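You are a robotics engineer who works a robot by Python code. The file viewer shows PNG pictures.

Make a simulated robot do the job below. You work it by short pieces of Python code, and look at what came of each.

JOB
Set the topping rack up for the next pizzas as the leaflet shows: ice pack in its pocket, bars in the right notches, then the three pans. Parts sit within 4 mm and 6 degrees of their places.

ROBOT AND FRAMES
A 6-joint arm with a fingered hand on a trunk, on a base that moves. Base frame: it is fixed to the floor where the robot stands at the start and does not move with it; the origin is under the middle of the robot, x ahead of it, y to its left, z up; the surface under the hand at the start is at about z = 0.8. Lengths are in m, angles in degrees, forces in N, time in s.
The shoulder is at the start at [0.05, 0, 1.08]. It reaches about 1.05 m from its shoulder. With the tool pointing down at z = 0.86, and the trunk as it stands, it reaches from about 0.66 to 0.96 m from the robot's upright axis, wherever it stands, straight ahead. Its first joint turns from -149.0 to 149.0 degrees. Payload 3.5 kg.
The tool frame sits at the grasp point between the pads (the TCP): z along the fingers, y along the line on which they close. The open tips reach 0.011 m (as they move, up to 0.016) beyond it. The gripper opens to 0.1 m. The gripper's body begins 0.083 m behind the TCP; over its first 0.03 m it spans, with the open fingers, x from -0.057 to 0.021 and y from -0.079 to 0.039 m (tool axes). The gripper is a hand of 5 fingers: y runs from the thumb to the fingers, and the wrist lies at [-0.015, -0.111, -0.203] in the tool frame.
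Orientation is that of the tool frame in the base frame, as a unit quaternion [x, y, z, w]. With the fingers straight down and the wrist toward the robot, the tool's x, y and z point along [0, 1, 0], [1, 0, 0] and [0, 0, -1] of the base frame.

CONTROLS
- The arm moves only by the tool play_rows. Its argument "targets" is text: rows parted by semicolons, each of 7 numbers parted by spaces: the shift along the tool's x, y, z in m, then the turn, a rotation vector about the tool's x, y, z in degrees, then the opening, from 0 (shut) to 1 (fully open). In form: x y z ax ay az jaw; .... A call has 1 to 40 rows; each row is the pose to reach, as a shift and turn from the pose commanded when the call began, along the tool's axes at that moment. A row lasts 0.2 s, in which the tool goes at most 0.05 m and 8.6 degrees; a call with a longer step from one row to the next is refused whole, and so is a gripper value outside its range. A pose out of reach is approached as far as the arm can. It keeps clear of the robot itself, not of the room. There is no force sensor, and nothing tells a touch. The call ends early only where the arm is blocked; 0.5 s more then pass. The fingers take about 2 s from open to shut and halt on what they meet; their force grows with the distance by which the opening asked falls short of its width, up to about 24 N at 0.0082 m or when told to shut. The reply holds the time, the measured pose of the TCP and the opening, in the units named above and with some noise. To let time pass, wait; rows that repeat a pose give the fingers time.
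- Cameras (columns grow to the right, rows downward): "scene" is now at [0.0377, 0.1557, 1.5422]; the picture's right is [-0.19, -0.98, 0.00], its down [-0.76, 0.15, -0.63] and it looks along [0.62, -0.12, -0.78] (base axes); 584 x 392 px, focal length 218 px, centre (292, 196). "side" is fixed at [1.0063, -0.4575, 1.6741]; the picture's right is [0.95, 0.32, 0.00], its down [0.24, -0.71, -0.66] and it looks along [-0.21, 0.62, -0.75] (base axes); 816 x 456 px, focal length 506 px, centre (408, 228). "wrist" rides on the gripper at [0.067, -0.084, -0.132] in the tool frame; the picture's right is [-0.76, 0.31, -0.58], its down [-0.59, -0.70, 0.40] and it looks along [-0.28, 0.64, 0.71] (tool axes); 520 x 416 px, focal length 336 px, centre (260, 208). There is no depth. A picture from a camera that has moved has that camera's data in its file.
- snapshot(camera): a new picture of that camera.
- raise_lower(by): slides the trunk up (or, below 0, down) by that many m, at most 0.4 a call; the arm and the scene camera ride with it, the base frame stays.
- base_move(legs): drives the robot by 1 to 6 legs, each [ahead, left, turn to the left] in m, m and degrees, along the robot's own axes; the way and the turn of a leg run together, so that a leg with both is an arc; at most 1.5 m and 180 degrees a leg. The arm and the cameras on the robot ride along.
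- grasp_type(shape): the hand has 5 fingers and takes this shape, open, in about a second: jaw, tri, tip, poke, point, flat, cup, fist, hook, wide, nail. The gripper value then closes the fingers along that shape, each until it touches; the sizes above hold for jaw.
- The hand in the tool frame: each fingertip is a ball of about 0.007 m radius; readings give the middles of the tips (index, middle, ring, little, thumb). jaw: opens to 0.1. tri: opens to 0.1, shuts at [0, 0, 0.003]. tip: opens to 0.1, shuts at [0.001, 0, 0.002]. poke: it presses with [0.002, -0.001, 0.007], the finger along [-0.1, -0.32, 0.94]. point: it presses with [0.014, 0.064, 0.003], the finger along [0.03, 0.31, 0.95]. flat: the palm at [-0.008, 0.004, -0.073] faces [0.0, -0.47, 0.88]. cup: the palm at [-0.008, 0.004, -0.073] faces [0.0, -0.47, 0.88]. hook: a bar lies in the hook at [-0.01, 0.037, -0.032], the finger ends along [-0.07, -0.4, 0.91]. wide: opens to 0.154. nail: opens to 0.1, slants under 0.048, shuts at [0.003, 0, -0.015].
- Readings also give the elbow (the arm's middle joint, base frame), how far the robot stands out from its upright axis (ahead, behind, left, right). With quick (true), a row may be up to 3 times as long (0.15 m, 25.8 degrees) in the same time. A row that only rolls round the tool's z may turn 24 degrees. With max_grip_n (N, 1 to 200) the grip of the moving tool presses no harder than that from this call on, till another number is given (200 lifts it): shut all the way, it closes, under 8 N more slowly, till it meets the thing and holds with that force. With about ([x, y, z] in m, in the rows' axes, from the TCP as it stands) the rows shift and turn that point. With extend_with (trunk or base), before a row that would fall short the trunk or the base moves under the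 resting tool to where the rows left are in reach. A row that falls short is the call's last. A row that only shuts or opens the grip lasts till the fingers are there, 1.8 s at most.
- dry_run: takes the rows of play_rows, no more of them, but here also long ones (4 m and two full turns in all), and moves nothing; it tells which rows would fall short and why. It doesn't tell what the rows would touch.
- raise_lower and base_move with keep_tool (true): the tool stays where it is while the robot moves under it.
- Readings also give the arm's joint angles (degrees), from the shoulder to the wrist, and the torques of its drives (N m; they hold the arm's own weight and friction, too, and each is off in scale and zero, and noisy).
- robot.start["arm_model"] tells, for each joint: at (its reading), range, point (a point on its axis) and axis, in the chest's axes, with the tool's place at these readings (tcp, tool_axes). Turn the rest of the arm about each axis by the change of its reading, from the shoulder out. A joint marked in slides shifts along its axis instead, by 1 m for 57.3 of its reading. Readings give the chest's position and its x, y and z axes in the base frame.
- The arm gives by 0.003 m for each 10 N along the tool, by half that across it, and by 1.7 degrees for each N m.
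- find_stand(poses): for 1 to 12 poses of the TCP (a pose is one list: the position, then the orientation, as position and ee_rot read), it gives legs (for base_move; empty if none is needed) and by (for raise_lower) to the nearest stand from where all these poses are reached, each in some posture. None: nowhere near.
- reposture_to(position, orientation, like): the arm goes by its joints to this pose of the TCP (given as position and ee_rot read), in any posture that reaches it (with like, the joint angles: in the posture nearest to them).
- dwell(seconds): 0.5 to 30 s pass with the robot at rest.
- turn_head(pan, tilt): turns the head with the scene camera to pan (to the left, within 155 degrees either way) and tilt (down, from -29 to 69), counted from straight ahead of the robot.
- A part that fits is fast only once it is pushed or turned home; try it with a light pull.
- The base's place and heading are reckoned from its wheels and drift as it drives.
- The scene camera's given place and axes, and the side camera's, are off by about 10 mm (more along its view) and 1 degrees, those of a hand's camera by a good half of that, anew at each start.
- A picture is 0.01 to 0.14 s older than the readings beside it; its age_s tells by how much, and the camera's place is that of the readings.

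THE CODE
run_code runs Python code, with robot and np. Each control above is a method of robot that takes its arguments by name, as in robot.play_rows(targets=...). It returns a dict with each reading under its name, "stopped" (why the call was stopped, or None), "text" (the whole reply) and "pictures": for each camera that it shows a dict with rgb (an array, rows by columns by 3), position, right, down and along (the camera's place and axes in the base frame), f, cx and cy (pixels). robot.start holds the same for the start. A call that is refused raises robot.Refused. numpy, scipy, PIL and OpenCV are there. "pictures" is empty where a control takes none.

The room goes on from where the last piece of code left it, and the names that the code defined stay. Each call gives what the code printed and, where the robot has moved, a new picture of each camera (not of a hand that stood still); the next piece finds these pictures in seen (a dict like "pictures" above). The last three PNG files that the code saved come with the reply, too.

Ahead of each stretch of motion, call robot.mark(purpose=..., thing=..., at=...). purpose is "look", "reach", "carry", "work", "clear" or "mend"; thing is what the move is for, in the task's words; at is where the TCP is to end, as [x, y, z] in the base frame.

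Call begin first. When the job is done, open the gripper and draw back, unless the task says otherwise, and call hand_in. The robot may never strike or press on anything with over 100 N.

Request:
begin()

```text
The code runs in /workdir/runs/start0.
time: 0.0
position: [0.68, 0.299, 1.1189]
ee_rot: [0.707, 0.707, 0.0, 0.001]
finger_gap: 0.0998
shape: jaw
fingertips: [[0.0061, 0.0557, 0.0002], [-0.0109, 0.0568, 0.004], [-0.0277, 0.0573, 0.0003], [-0.0424, 0.0532, -0.0212], [0.0, -0.0578, 0.0027]]
joint angles: [-28.5, 112.2, 0.0, 9.1, -17.0, -79.2, 26.8]
joint torques: [0.33, 16.44, 0.46, 9.41, -0.26, 0.76, 0.07]
elbow: [0.4863, 0.2351, 1.2821]
trunk travel left (down, up): [-0.575, 0.135]
robot x, y, heading: [-0.0011, 0.001, -0.1]
stands out: [0.751, 0.311, 0.384, 0.31]
chest position: [-0.0013, 0.0014, 1.0799]
chest axes: [[1.0, 0.0, 0.0007], [0.0, 1.0, -0.0013], [-0.0007, 0.0013, 1.0]]
head pan, tilt: [-11.0, 51.2]
at 0 s; pictures: scene, wrist, side
```

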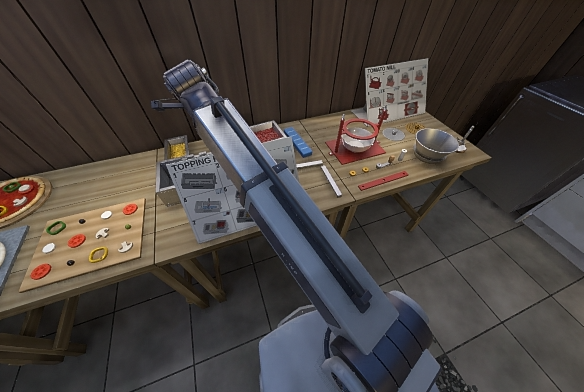

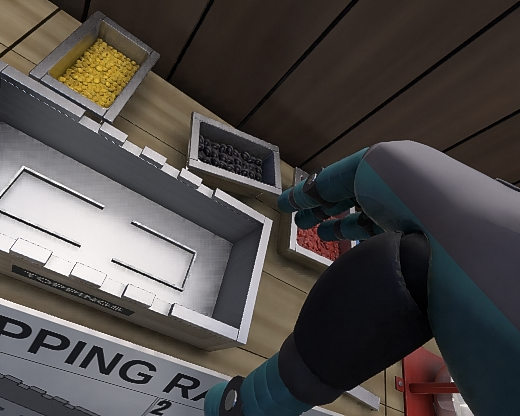

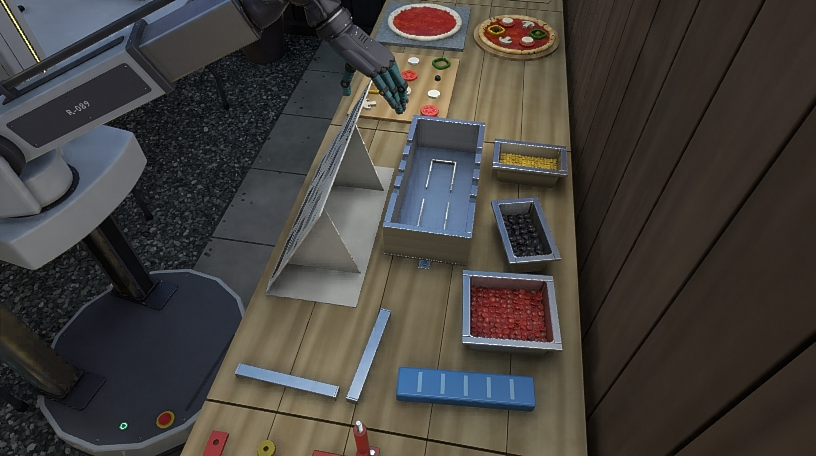

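```python
from PIL import Image
import json
print(robot.start.keys())
P=robot.start['pictures']
for k,v in P.items():
    print(k,{a:(b if a!='rgb' else b.shape) for a,b in v.items()})
print(robot.start['arm_model'])
def crop(pic,box,s,name):
    im=Image.fromarray(np.asarray(pic['rgb'],dtype=np.uint8)).crop(box)
    im=im.resize((int(im.width*s),int(im.height*s)),Image.BICUBIC); im.save(name)
crop(P['scene'],(130,90,390,270),5,'a.png')
crop(P['side'],(220,80,600,440),3.2,'b.png')
crop(P['wrist'],(0,0,520,416),2.2,'c.png')
```

```text
dict_keys(['stopped', 'text', 'time', 'position', 'ee_rot', 'finger_gap', 'shape', 'fingertips', 'joint angles', 'joint torques', 'elbow', 'trunk travel left (down, up)', 'robot x, y, heading', 'stands out', 'chest position', 'chest axes', 'head pan, tilt', 'pictures', 'arm_model'])
scene {'position': array([0.0377, 0.1557, 1.5422]), 'right': array([-0.1909, -0.9816,  0.0011]), 'down': array([-0.7644,  0.1479, -0.6276]), 'along': array([ 0.6159, -0.1207, -0.7785]), 'f': 217.5, 'cx': 292.0, 'cy': 196.0, 'age_s': 0.04, 'rgb': (392, 584, 3)}
wrist {'position': array([0.5957, 0.3657, 1.2492]), 'right': array([ 0.3065, -0.7568,  0.5774]), 'down': array([-0.7038, -0.5886, -0.3979]), 'along': array([ 0.6409, -0.2844, -0.7129]), 'f': 335.8, 'cx': 260.0, 'cy': 208.0, 'age_s': 0.03, 'rgb': (416, 520, 3)}
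side {'position': array([ 1.0063, -0.4575,  1.6741]), 'right': array([0.9467, 0.3221, 0.    ]), 'down': array([ 0.2429, -0.7139, -0.6567]), 'along': array([-0.2116,  0.6217, -0.7541]), 'f': 505.7, 'cx': 408.0, 'cy': 228.0, 'age_s': 0.039, 'rgb': (456, 816, 3)}
{'at': [-28.53, 112.19, 0.0, 9.08, -17.0, -79.16, 26.77], 'range': [[-147.0, 147.0], [38.0, 138.0], [0.0, 0.0], [0.0, 19.0], [-164.0, 164.0], [-115.0, 115.0], [-172.0, 172.0]], 'point': [[0.0506, -0.0012, -0.1297], [0.0507, -0.0014, 0.0003], [0.3437, 0.1577, 0.1362], [0.4889, 0.2365, 0.2036], [0.4889, 0.2365, 0.2036], [0.5703, 0.2807, 0.2414], [0.6094, 0.2808, 0.1894]], 'axis': [[-0.0007, 0.0013, -1.0], [0.4777, -0.8785, -0.0015], [0.0, 0.0, 0.0], [0.8138, 0.4418, 0.3776], [0.8138, 0.4418, 0.3776], [0.36, -0.8932, 0.2694], [0.6012, 0.0013, -0.7991]], 'slides': [False, False, False, True, False, False, False], 'tcp': [0.6813, 0.296, 0.0384], 'tool_axes': [[0.0, 1.0, 0.0016], [1.0, 0.0, -0.0008], [-0.0008, 0.0016, -1.0]]}
at 0 s; pictures: a.png, b.png, c.png
```

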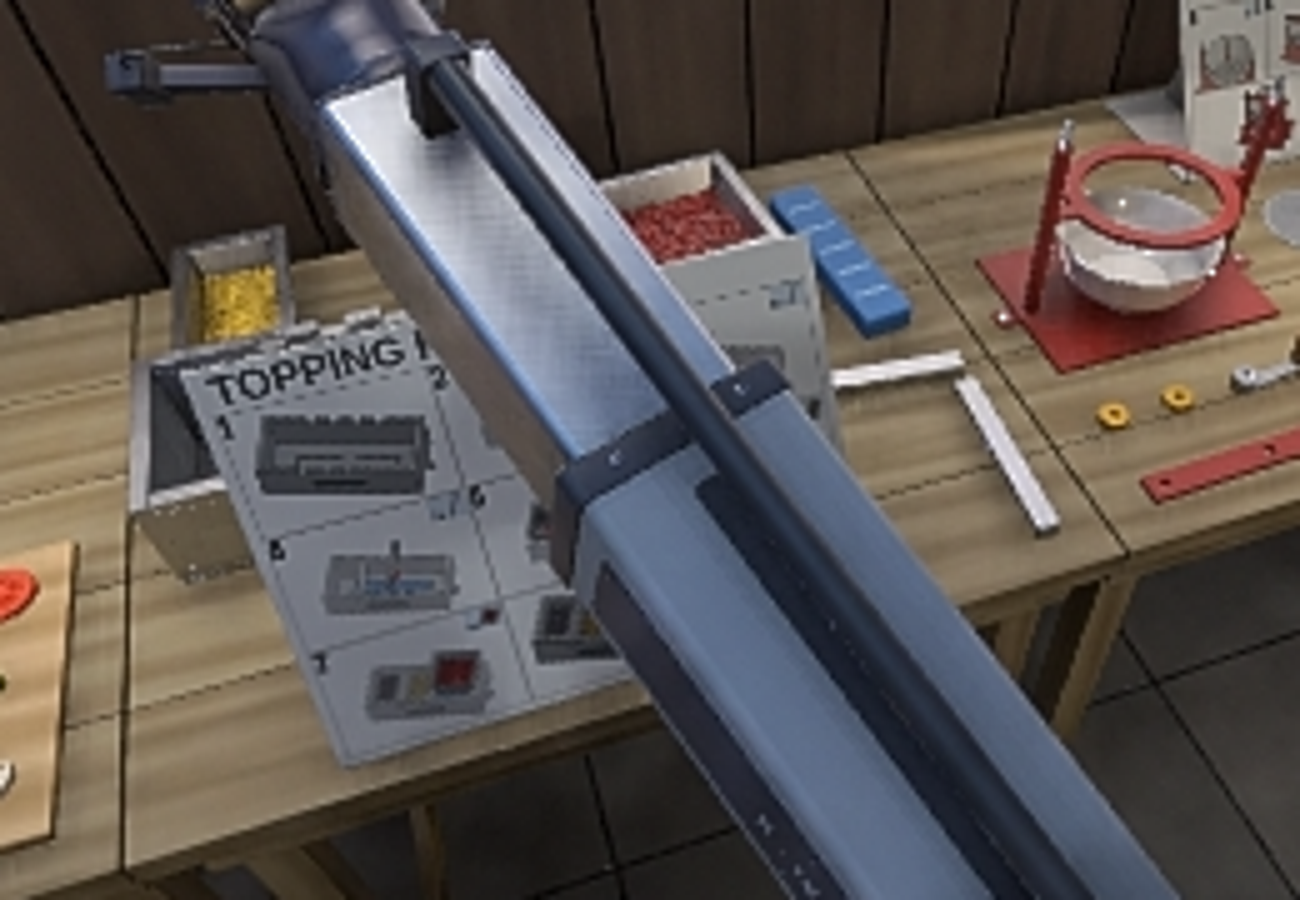

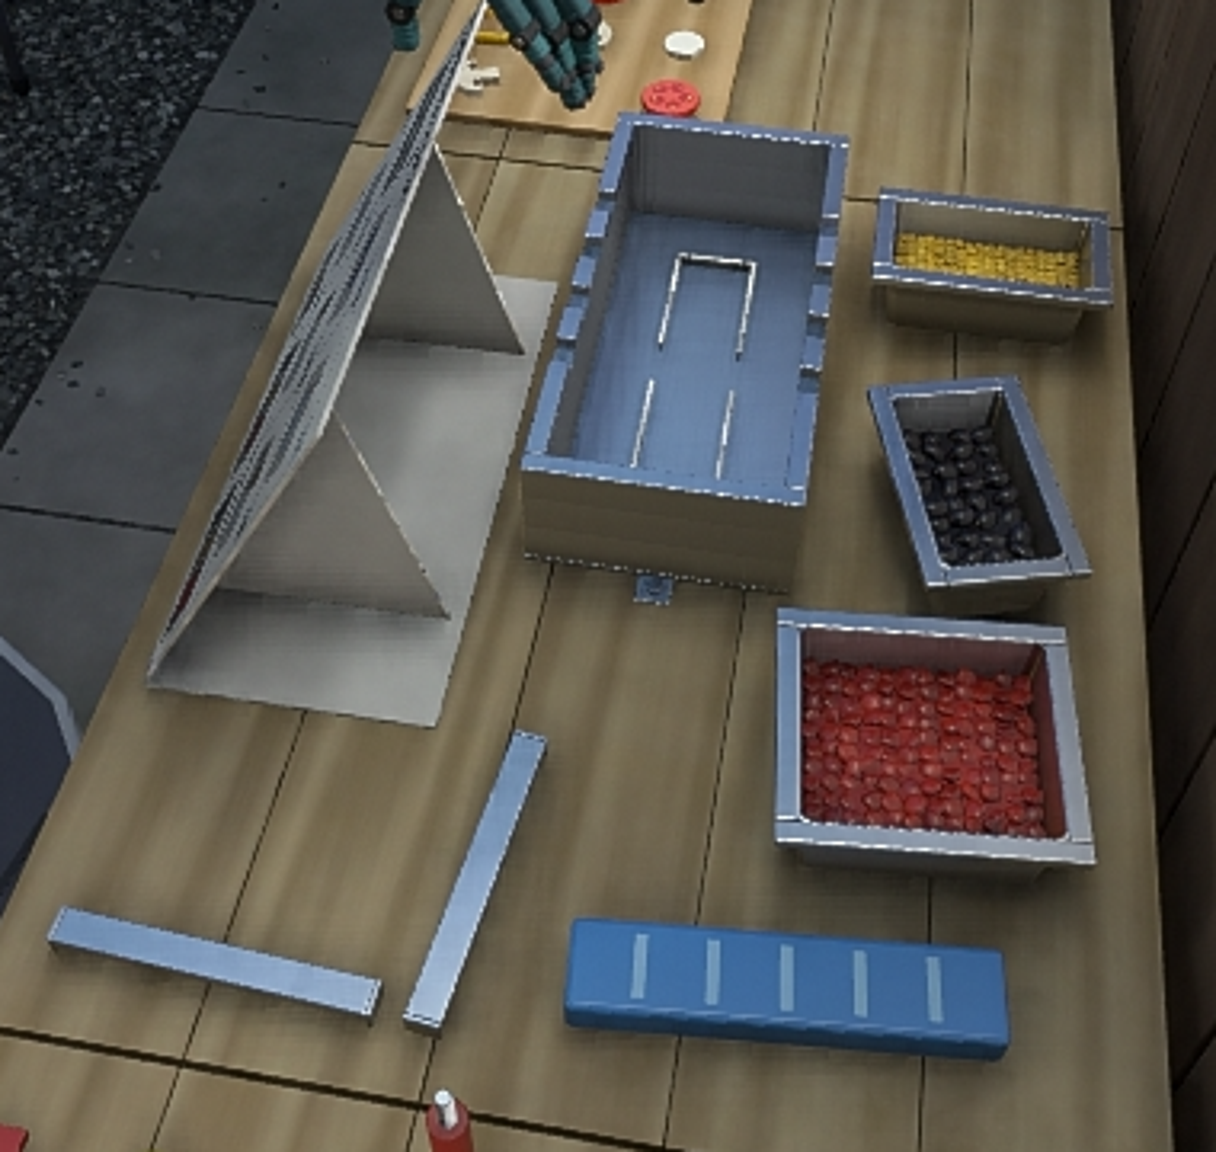

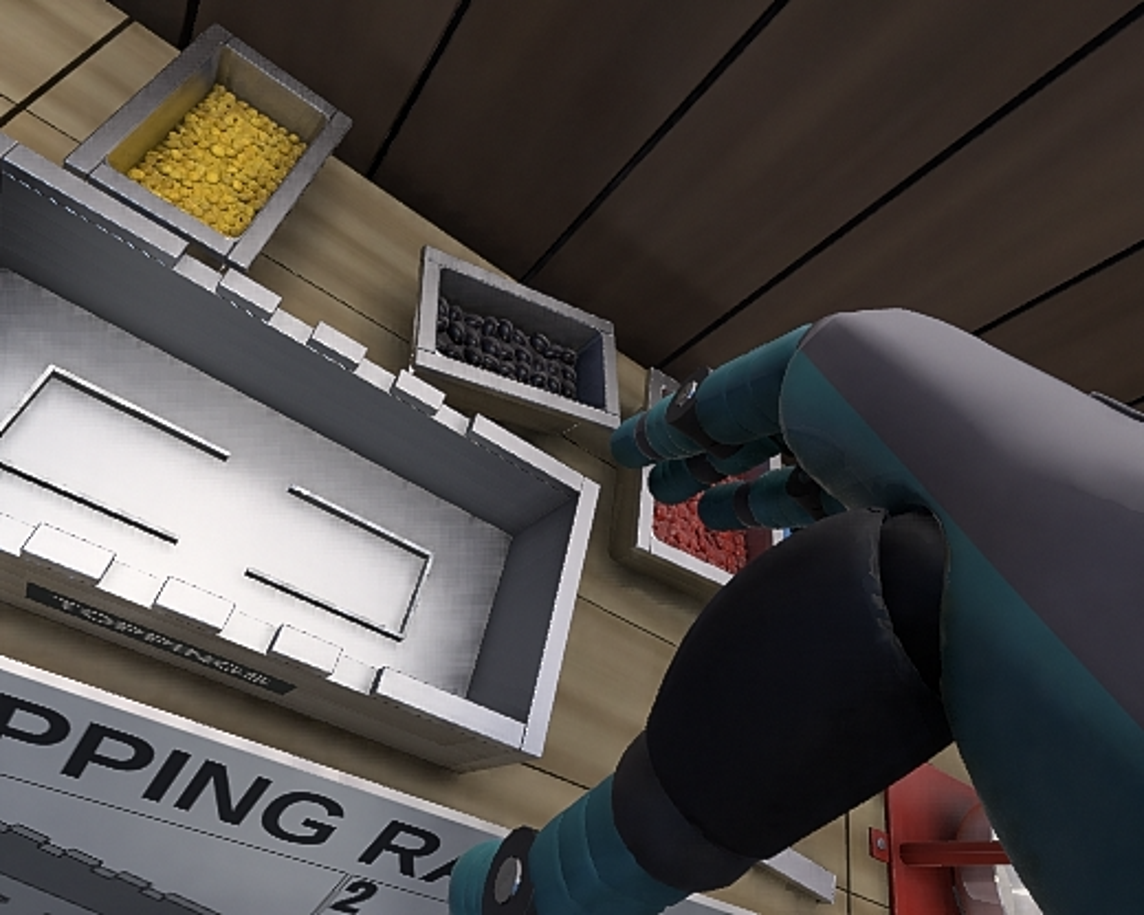

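```python
from scipy.spatial.transform import Rotation as Rot
np.set_printoptions(precision=4,suppress=True,linewidth=160)
def ray(p,u,v):
    d=np.array(p['along'])+np.array(p['right'])*(u-p['cx'])/p['f']+np.array(p['down'])*(v-p['cy'])/p['f']
    return np.array(p['position']),d/np.linalg.norm(d)
def onz(p,u,v,z):
    o,d=ray(p,u,v); return o+d*(z-o[2])/d[2]
def proj(p,X):
    X=np.asarray(X,float)-p['position']; w=X@p['along']
    return np.stack([p['cx']+p['f']*(X@p['right'])/w,p['cy']+p['f']*(X@p['down'])/w],-1)
def tri(obs):
    A=np.zeros((3,3));b=np.zeros(3)
    for p,u,v in obs:
        o,d=ray(p,u,v);M=np.eye(3)-np.outer(d,d);A+=M;b+=M@o
    X=np.linalg.solve(A,b)
    return X,[np.round(proj(p,X)-[u,v],1) for p,u,v in obs]
S0,W0,C0=P['side'],P['wrist'],P['scene']
sb=lambda x,y:(S0,220+x/3.2,80+y/3.2)
wc=lambda x,y:(W0,x/2.2,y/2.2)
sa=lambda x,y:(C0,130+x/5,90+y/5)
print('rack far right',tri([sb(805,503),wc(600,485)]))
print('rack near right',tri([sb(524,457),wc(540,757)]))
print('rack far left',tri([sb(849,137),sa(133,362)]))
print('rack near left',tri([sb(620,114),sa(133,512)]))
print('corn far left',tri([sb(1109,213),wc(217,24),sa(172,247)]))
print('corn far right',tri([sb(1112,305),wc(351,120),sa(283,226)]))
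print('corn near left',tri([sb(880,189),wc(65,163)]))
print('corn near right',tri([sb(873,279),wc(245,270)]))
print('olive far left',tri([sb(1017,377),wc(425,246)]))
print('olive far right',tri([sb(1090,574),wc(612,322)]))
print('olive near left',tri([sb(868,386),wc(413,367)]))
print('olive near right',tri([sb(924,587),wc(620,428)]))
print('red far right',tri([sb(1095,863),sa(718,151)]))
print('leaflet bottom right',onz(*sb(148,684),0.8))
print('leaflet bottom left',onz(*sa(343,768),0.8))
print('leaflet top right',tri([sb(337,407),sa(808,236)]))
print('leaflet top left',tri([sb(485,0),sa(181,370)]))
print('bar A',tri([sb(57,925),sa(1048,522)]),tri([sb(375,997),sa(967,378)]))
print('bar B',tri([sb(422,1020),sa(960,360)]),onz(*sb(530,735),0.81))
print('ice',tri([sb(567,1010),sa(910,308)]),tri([sb(1008,1040),sa(808,186)]))
```

```text
rack far right (array([0.914 , 0.1992, 0.8953]), [array([-1.7,  0.9]), array([ 0.1, -2.6])])
rack near right (array([0.7333, 0.1766, 0.8988]), [array([-2.2,  0.4]), array([-0.1, -4.2])])
rack far left (array([0.8564, 0.6021, 0.8821]), [array([ 1. , -1.9]), array([1.1, 0.8])])
rack near left (array([0.6747, 0.5696, 0.8826]), [array([ 0.8, -1.5]), array([1.1, 0.6])])
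corn far left (array([1.0648, 0.6009, 0.8575]), [array([ 0.3, -0.8]), array([-9.1, -7.6]), array([ 3.6, -0. ])])
corn far right (array([1.0791, 0.4953, 0.8586]), [array([-0. , -1.2]), array([-6.4, -5.5]), array([ 3.1, -0. ])])
corn near left (array([0.8888, 0.56  , 0.8614]), [array([-0.8,  0.9]), array([-0.3, -2.6])])
corn near right (array([0.9059, 0.4576, 0.8596]), [array([-1. ,  0.8]), array([-0.1, -2.3])])
olive far left (array([1.0236, 0.3867, 0.8622]), [array([-1.2,  1.1]), array([ 0.1, -2.2])])
olive far right (array([1.0962, 0.2286, 0.8637]), [array([-0.7,  0.5]), array([ 0.1, -0.9])])
olive near left (array([0.9256, 0.344 , 0.8618]), [array([-1.7,  1.2]), array([ 0.1, -3.2])])
olive near right (array([0.9994, 0.1851, 0.8641]), [array([-0.5,  0.3]), array([ 0. , -0.7])])
red far right (array([1.1311, 0.0417, 0.8556]), [array([ 2.4, -3. ]), array([1. , 0.7])])
leaflet bottom right [ 0.5426 -0.0008  0.8   ]
leaflet bottom left [0.4675 0.4256 0.8   ]
leaflet top right (array([0.6894, 0.0359, 1.0652]), [array([-3.,  3.]), array([-1.6, -1. ])])
leaflet top left (array([0.6191, 0.4458, 1.0568]), [array([ 2. , -4.1]), array([2.8, 1.9])])
bar A (array([ 0.5829, -0.1652,  0.8119]), [array([ 1.9, -1.3]), array([0.9, 0.2])]) (array([ 0.7708, -0.1462,  0.8118]), [array([ 1.4, -1.2]), array([0.6, 0.2])])
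bar B (array([ 0.7999, -0.1483,  0.8086]), [array([ 1.6, -1.5]), array([0.7, 0.3])]) [0.7911 0.0369 0.81  ]
ice (array([ 0.8754, -0.118 ,  0.8161]), [array([ 2.5, -2.5]), array([1.1, 0.5])]) (array([ 1.1064, -0.0562,  0.8154]), [array([ 2.3, -2.8]), array([1. , 0.6])])
at 0 s; pictures: none, as the robot has not moved
```

```python
from PIL import ImageDraw
AM=robot.start['arm_model']
def view(pic,box,s,name,pts=None,lines=None,grid=None,gamma=1.0):
    a=np.asarray(pic['rgb'],dtype=np.float32)
    if gamma!=1: a=255*(np.clip(a,0,255)/255)**gamma
    im=Image.fromarray(np.clip(a,0,255).astype(np.uint8)).crop(box)
    im=im.resize((int(im.width*s),int(im.height*s)),Image.BICUBIC)
    d=ImageDraw.Draw(im)
    T=lambda uv:((uv[0]-box[0])*s,(uv[1]-box[1])*s)
    if grid:
        for u in range((box[0]//grid+1)*grid,box[2],grid):
            d.line([T((u,box[1])),(T((u,box[1]))[0],8)],fill=(255,255,0)); d.text((T((u,0))[0]+2,8),str(u),fill=(255,255,0))
        for v in range((box[1]//grid+1)*grid,box[3],grid):
            d.line([T((box[0],v)),(8,T((0,v))[1])],fill=(255,255,0)); d.text((10,T((0,v))[1]),str(v),fill=(255,255,0))
    if lines is not None:
        for L in lines:
            q=[T(x) for x in proj(pic,np.array(L))]; d.line(q,fill=(0,255,0),width=1)
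    if pts is not None:
        for X in pts:
            x,y=T(proj(pic,X)); d.ellipse([x-3,y-3,x+3,y+3],outline=(255,0,255))
    im.save(name)
ch=np.array(robot.start['chest position'])
pts=[ch+np.array(p) for p in AM['point']]
tcp=np.array(robot.start['position']);R=Rot.from_quat(robot.start['ee_rot']).as_matrix()
tips=[tcp+R@np.array(t) for t in robot.start['fingertips']]
view(S0,(0,0,440,300),3.2,'a.png',pts=pts+tips,lines=[[pts[1],pts[5]],[pts[5],pts[6]]],gamma=0.7)
view(C0,(0,0,584,392),2.5,'b.png',pts=pts+tips,lines=[[pts[1],pts[5]],[pts[5],pts[6]]],gamma=0.7)
view(S0,(0,200,440,456),3.2,'c.png',gamma=0.7)
```

```text
at 0 s; pictures: a.png, b.png, c.png
```

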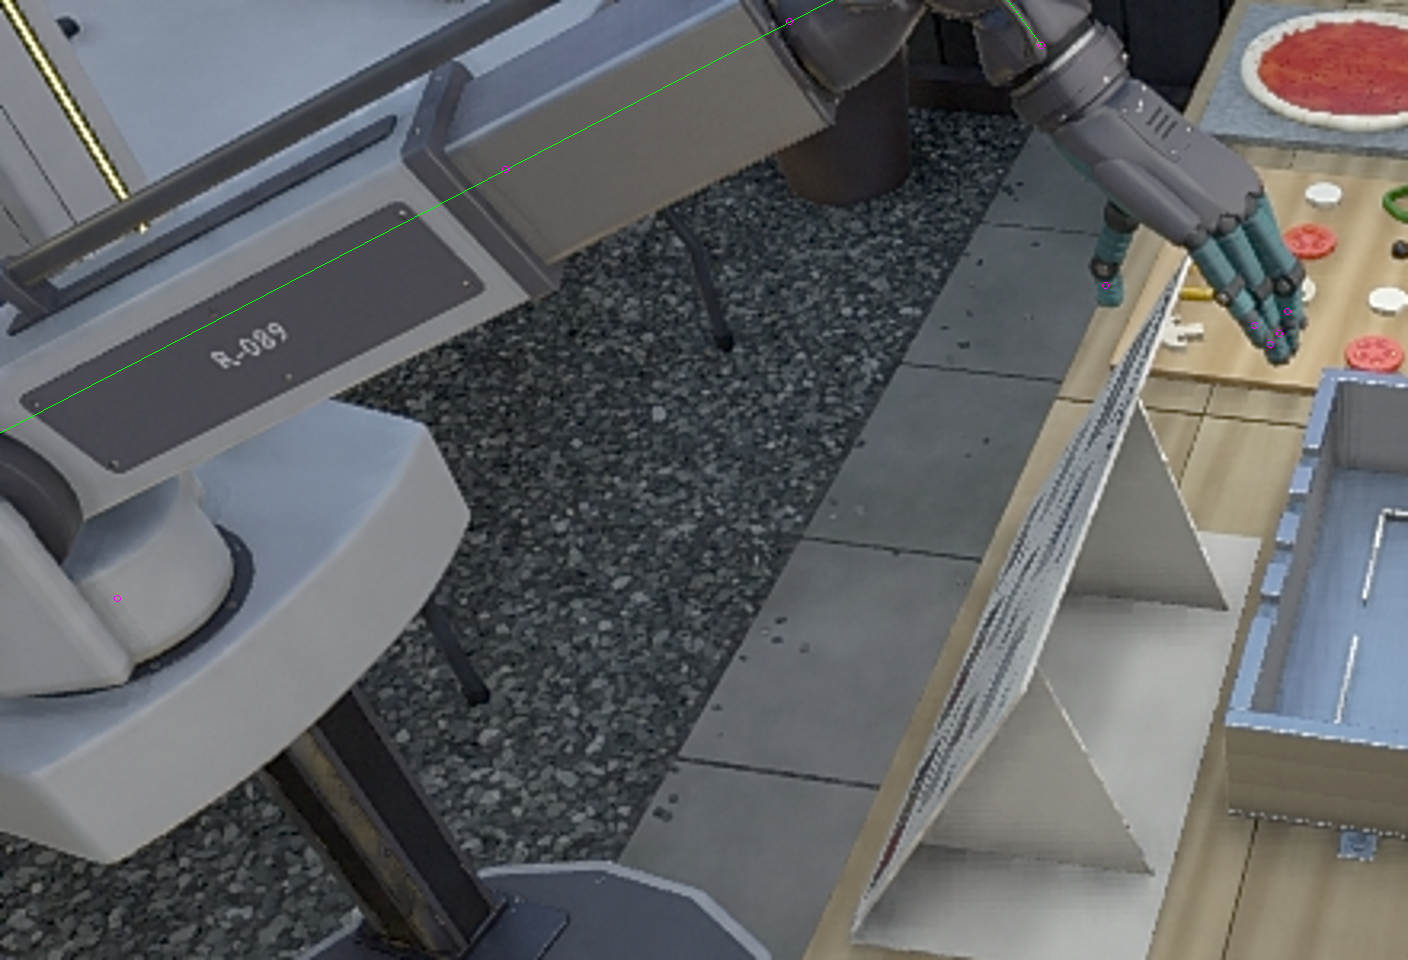

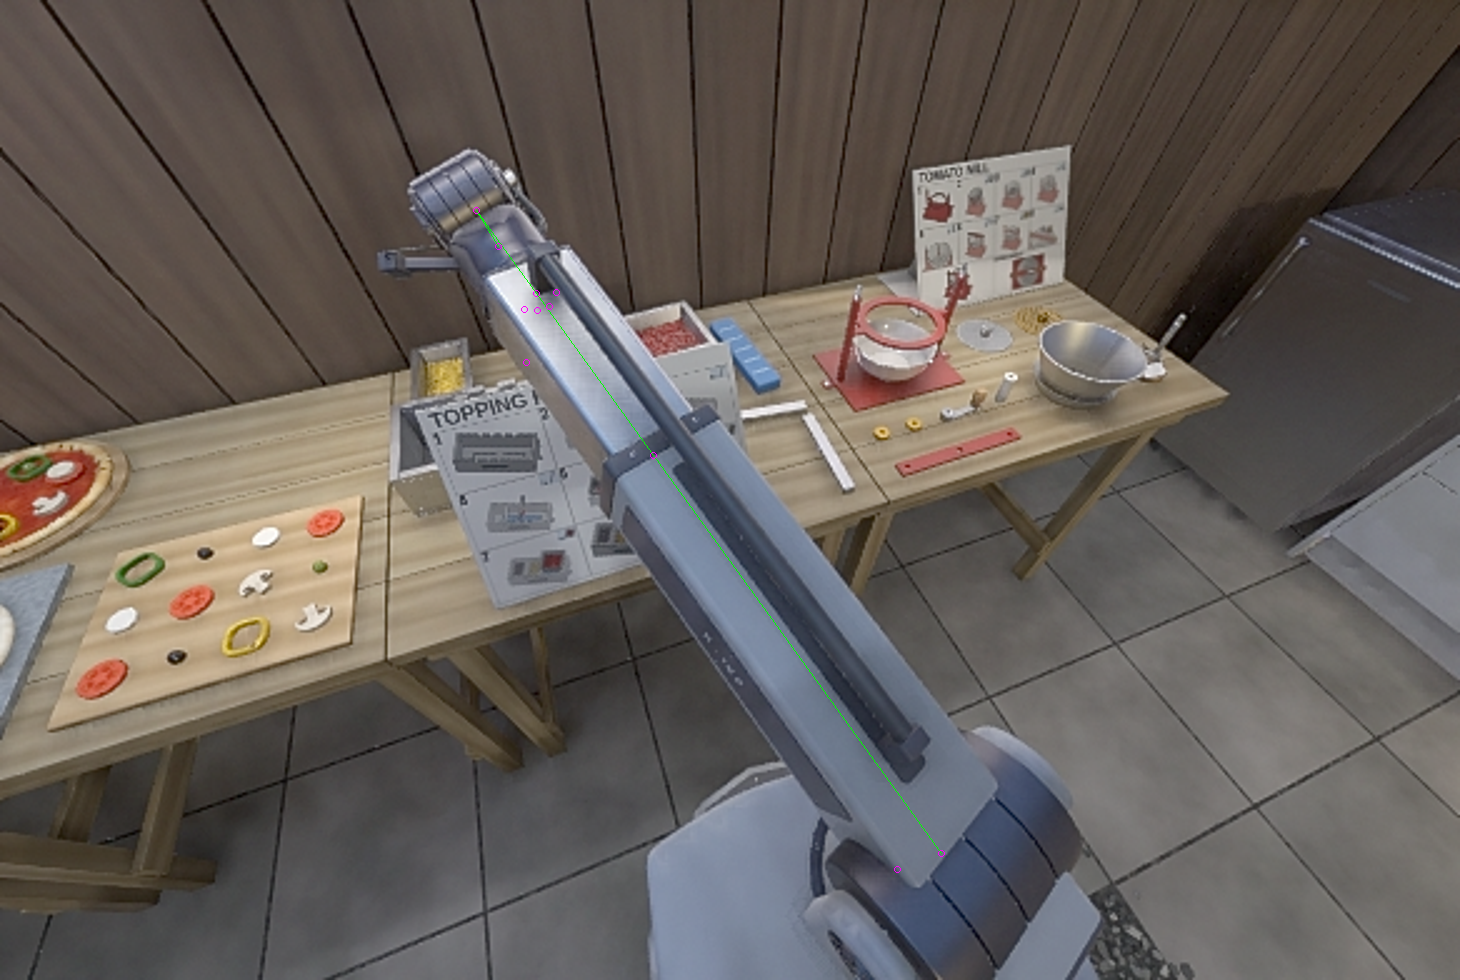

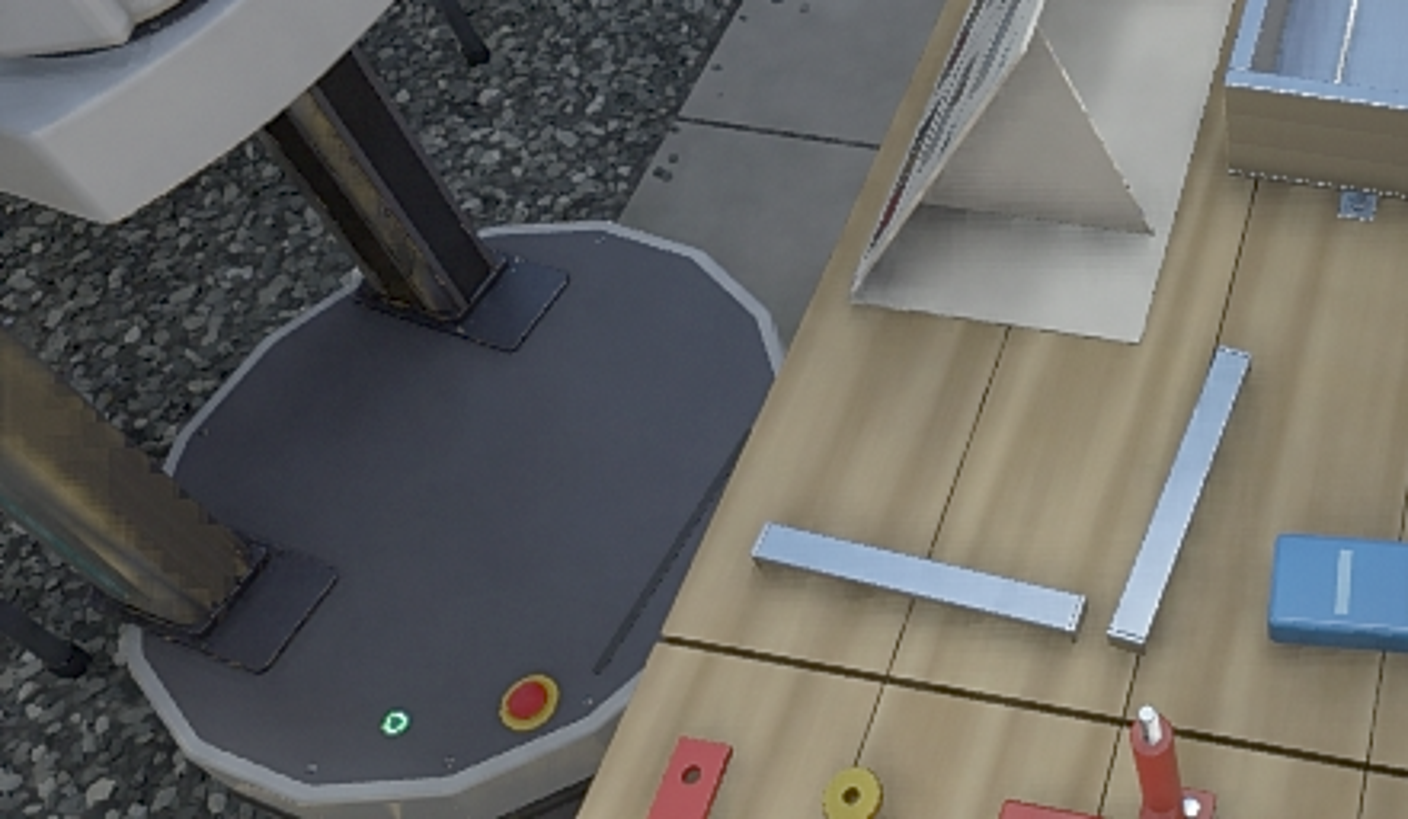

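```python
c25=lambda x,y:(C0,x/2.5,y/2.5)
for n,xy in dict(seamL=(388,660),seamR=(888,505),left=(0,785),right=(1228,393),backL=(392,375),backR=(750,302)).items(): print(n,onz(*c25(*xy),0.8))
for n,xy in dict(f1=(512,768),f2=(557,753),f3=(1025,578),f4=(213,885),f5=(157,905),f6=(850,610)).items(): print(n,onz(*c25(*xy),0.0))
print('side seam',onz(S0,662/3.2,200+638/3.2,0.8),tri([(S0,662/3.2,200+638/3.2),c25(888,505)]))
print('side seamL',tri([(S0,1058/3.2,398/3.2),c25(388,660)]))
ax=np.array(AM['axis'][3]);sd=np.array(AM['axis'][1]);up=np.cross(sd,ax)
def armc(X): 
    d=X-pts[1]; return np.array([d@ax,d@sd,d@up])
print(up)
# slide corners
def on_side(p,u,v,s):
    o,d=ray(p,u,v); t=(s-(o-pts[1])@sd)/(d@sd); return armc(o+t*d)
def on_top(p,u,v,s):
    o,d=ray(p,u,v); t=(s-(o-pts[1])@up)/(d@up); return armc(o+t*d)
for w in (0.035,0.04,0.045,0.05):
    print(w,'side low end',on_side(S0,832/3.2,125/3.2,w),'low',on_side(S0,560/3.2,262/3.2,w),'top',on_side(S0,452/3.2,148/3.2,w),on_side(S0,735/3.2,2/3.2,w),'boom low',on_side(S0,555/3.2,290/3.2,w+.01),on_side(S0,403/3.2,155/3.2,w+.01))
    print('   top',on_top(*c25(488,275),w),on_top(*c25(566,245),w),on_top(*c25(615,450),w),on_top(*c25(692,408),w))
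view(C0,(120,200,400,392),5,'a.png',gamma=0.55,grid=20)
view(C0,(0,200,280,392),5,'b.png',gamma=0.55,grid=20)
```

```text
seamL [0.4159 0.5688 0.8   ]
seamR [ 0.5409 -0.2192  0.8   ]
left [0.3407 1.0018 0.8   ]
right [ 0.6816 -1.0109  0.8   ]
backL [1.0667 0.6818 0.8   ]
backR [ 1.1919 -0.1192  0.8   ]
f1 [0.4607 0.6443 0.    ]
f2 [0.475  0.5306 0.    ]
f3 [ 0.7192 -0.9478  0.    ]
f4 [0.3399 1.3042 0.    ]
f5 [0.324  1.4135 0.    ]
f6 [ 0.7191 -0.3569  0.    ]
side seam [ 0.5536 -0.2323  0.8   ] (array([ 0.5483, -0.2273,  0.7875]), [array([ 1.1, -0.7]), array([0.5, 0.1])])
side seamL (array([0.423 , 0.5762, 0.7845]), [array([ 0.2, -0.3]), array([0.3, 0.1])])
[-0.3311 -0.1816  0.926 ]
0.035 side low end [ 0.5364  0.035  -0.0418] low [ 0.3651  0.035  -0.0416] top [0.364  0.035  0.0338] [0.5321 0.035  0.0324] boom low [ 0.3567  0.045  -0.0495] [0.3464 0.045  0.0449]
   top [ 0.5426 -0.0357  0.035 ] [0.5448 0.0337 0.035 ] [ 0.3674 -0.034   0.035 ] [0.3676 0.0364 0.035 ]
0.04 side low end [ 0.5381  0.04   -0.0396] low [ 0.3678  0.04   -0.0395] top [0.3666 0.04   0.0355] [0.5337 0.04   0.0341] boom low [ 0.3594  0.05   -0.0472] [0.3492 0.05   0.0466]
   top [ 0.5384 -0.0372  0.04  ] [0.5406 0.0313 0.04  ] [ 0.3656 -0.0355  0.04  ] [0.3658 0.034  0.04  ]
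0.045 side low end [ 0.5397  0.045  -0.0374] low [ 0.3704  0.045  -0.0373] top [0.3693 0.045  0.0372] [0.5354 0.045  0.0359] boom low [ 0.3621  0.055  -0.045 ] [0.352  0.055  0.0483]
   top [ 0.5342 -0.0386  0.045 ] [0.5364 0.0289 0.045 ] [ 0.3638 -0.037   0.045 ] [0.3639 0.0315 0.045 ]
0.05 side low end [ 0.5413  0.05   -0.0353] low [ 0.3731  0.05   -0.0351] top [0.3719 0.05   0.0389] [0.537  0.05   0.0376] boom low [ 0.3648  0.06   -0.0427] [0.3548 0.06   0.0499]
   top [ 0.53   -0.0401  0.05  ] [0.5321 0.0265 0.05  ] [ 0.362  -0.0385  0.05  ] [0.3621 0.0291 0.05  ]
at 0 s; pictures: a.png, b.png
```

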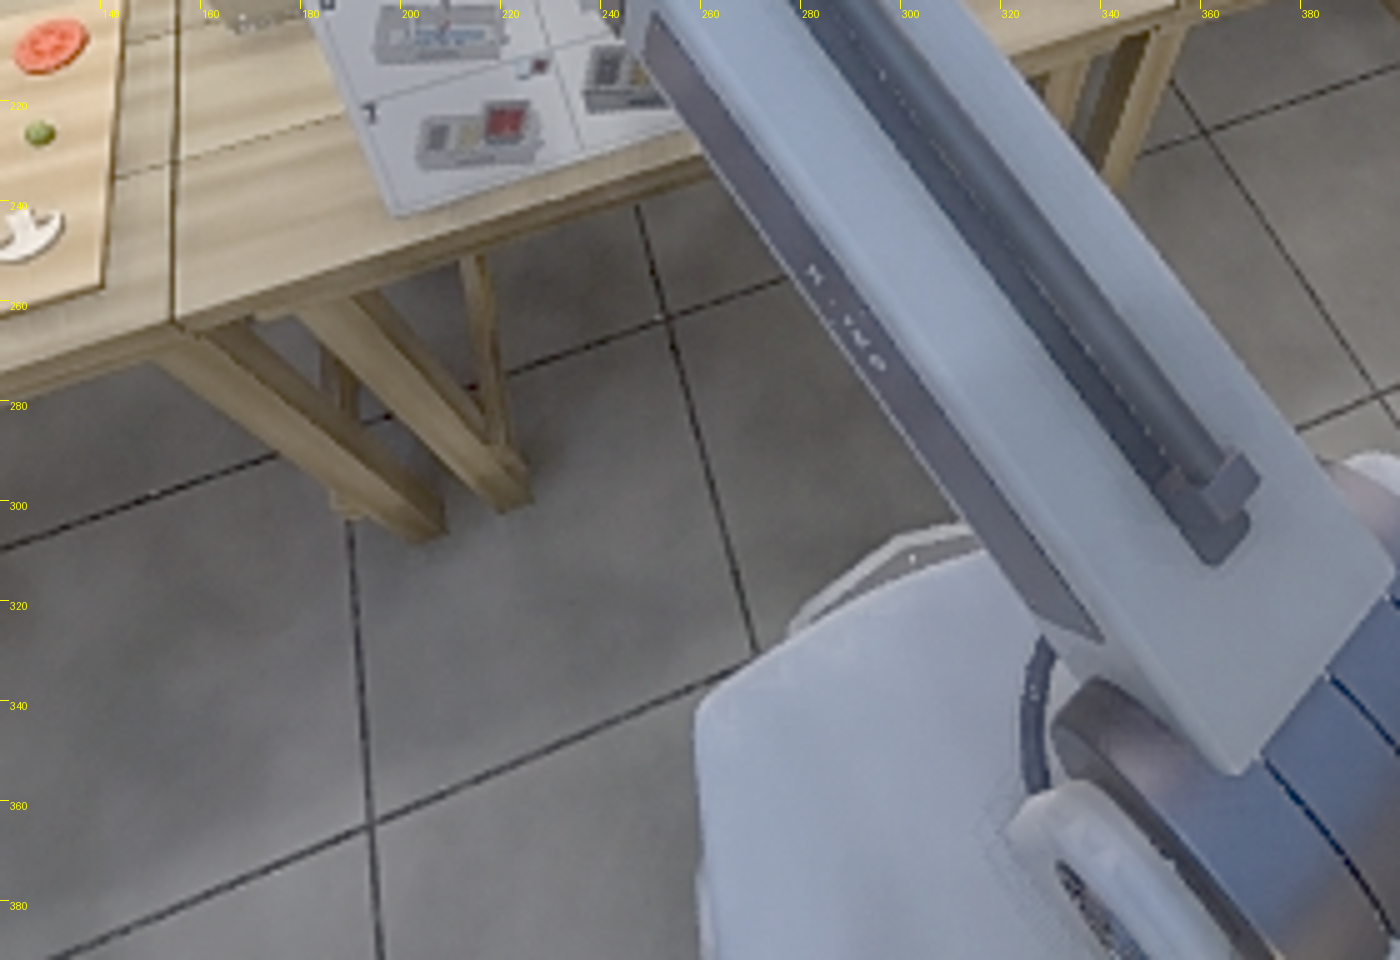

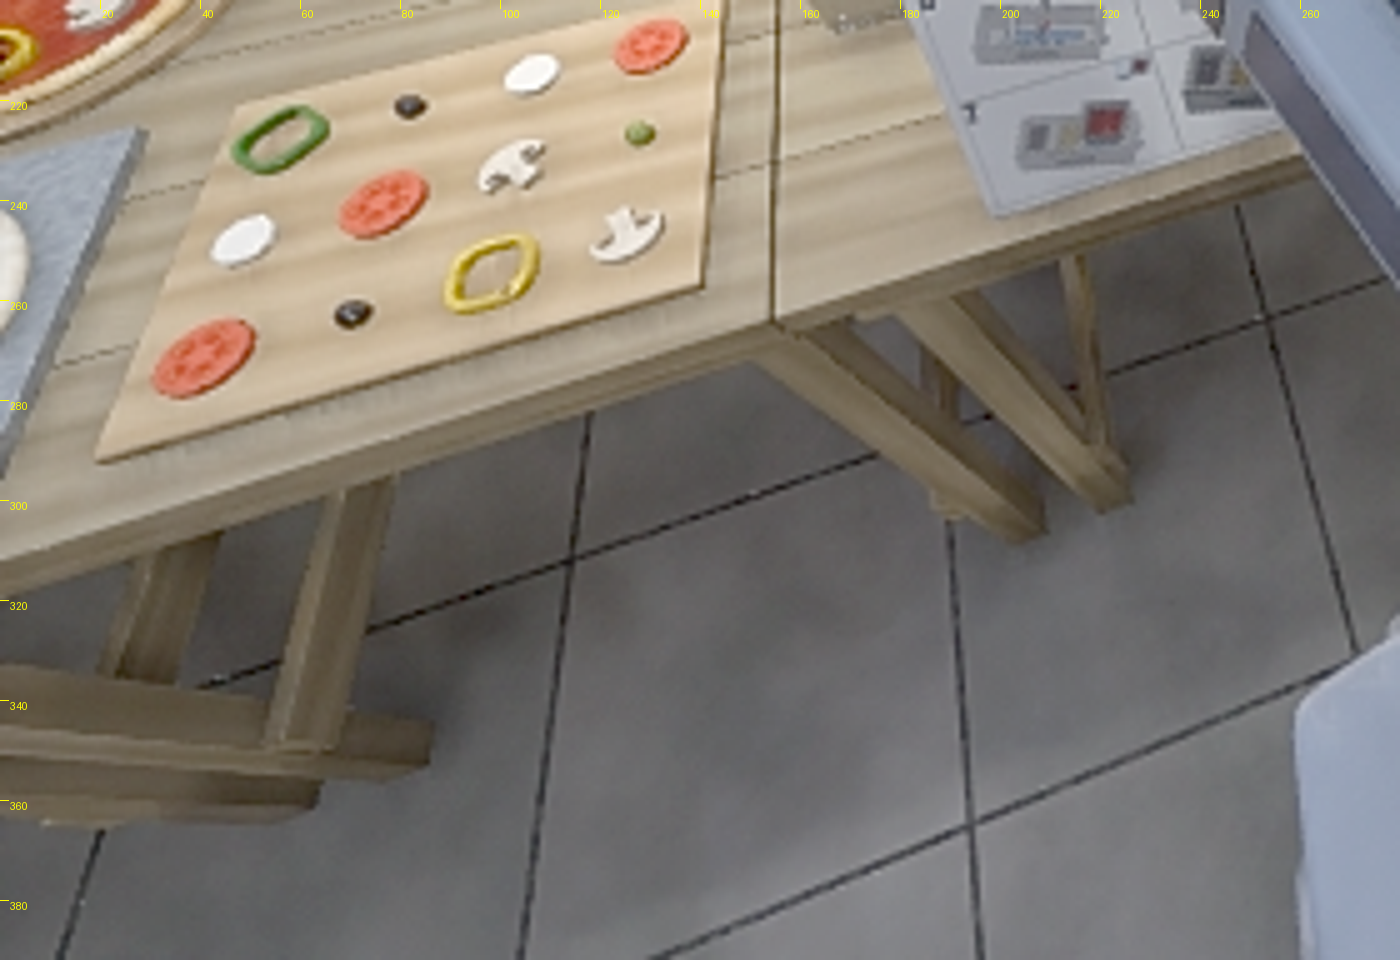

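```python
def snap(cam,n=6):
    acc=[];ps=[]
    for i in range(n):
        r=robot.snapshot(camera=cam);p=r['pictures'][cam];acc.append(np.asarray(p['rgb'],np.float32));ps.append(p)
    q=dict(ps[-1]);q['rgb']=np.mean(acc,0)
    for k in ('position','right','down','along'): q[k]=np.mean([np.array(p[k]) for p in ps],0)
    q['spread']=np.std([np.array(p['position']) for p in ps],0)
    q['reading']={k:v for k,v in r.items() if k not in('pictures',)}
    return q
S0=snap('side',8);W0=snap('wrist',8);C0=snap('scene',8)
print(W0['spread'],W0['reading'])
view(S0,(440,125,590,365),5.5,'a.png',grid=10,gamma=0.8)
view(S0,(225,295,545,420),4.6,'b.png',grid=10,gamma=0.8)
view(W0,(0,0,300,215),5,'c.png',grid=10,gamma=0.7)
```

```text
[0. 0. 0.] {'stopped': None, 'text': 'taken', 'taken': ''}
at 0 s; pictures: a.png, b.png, c.png
```

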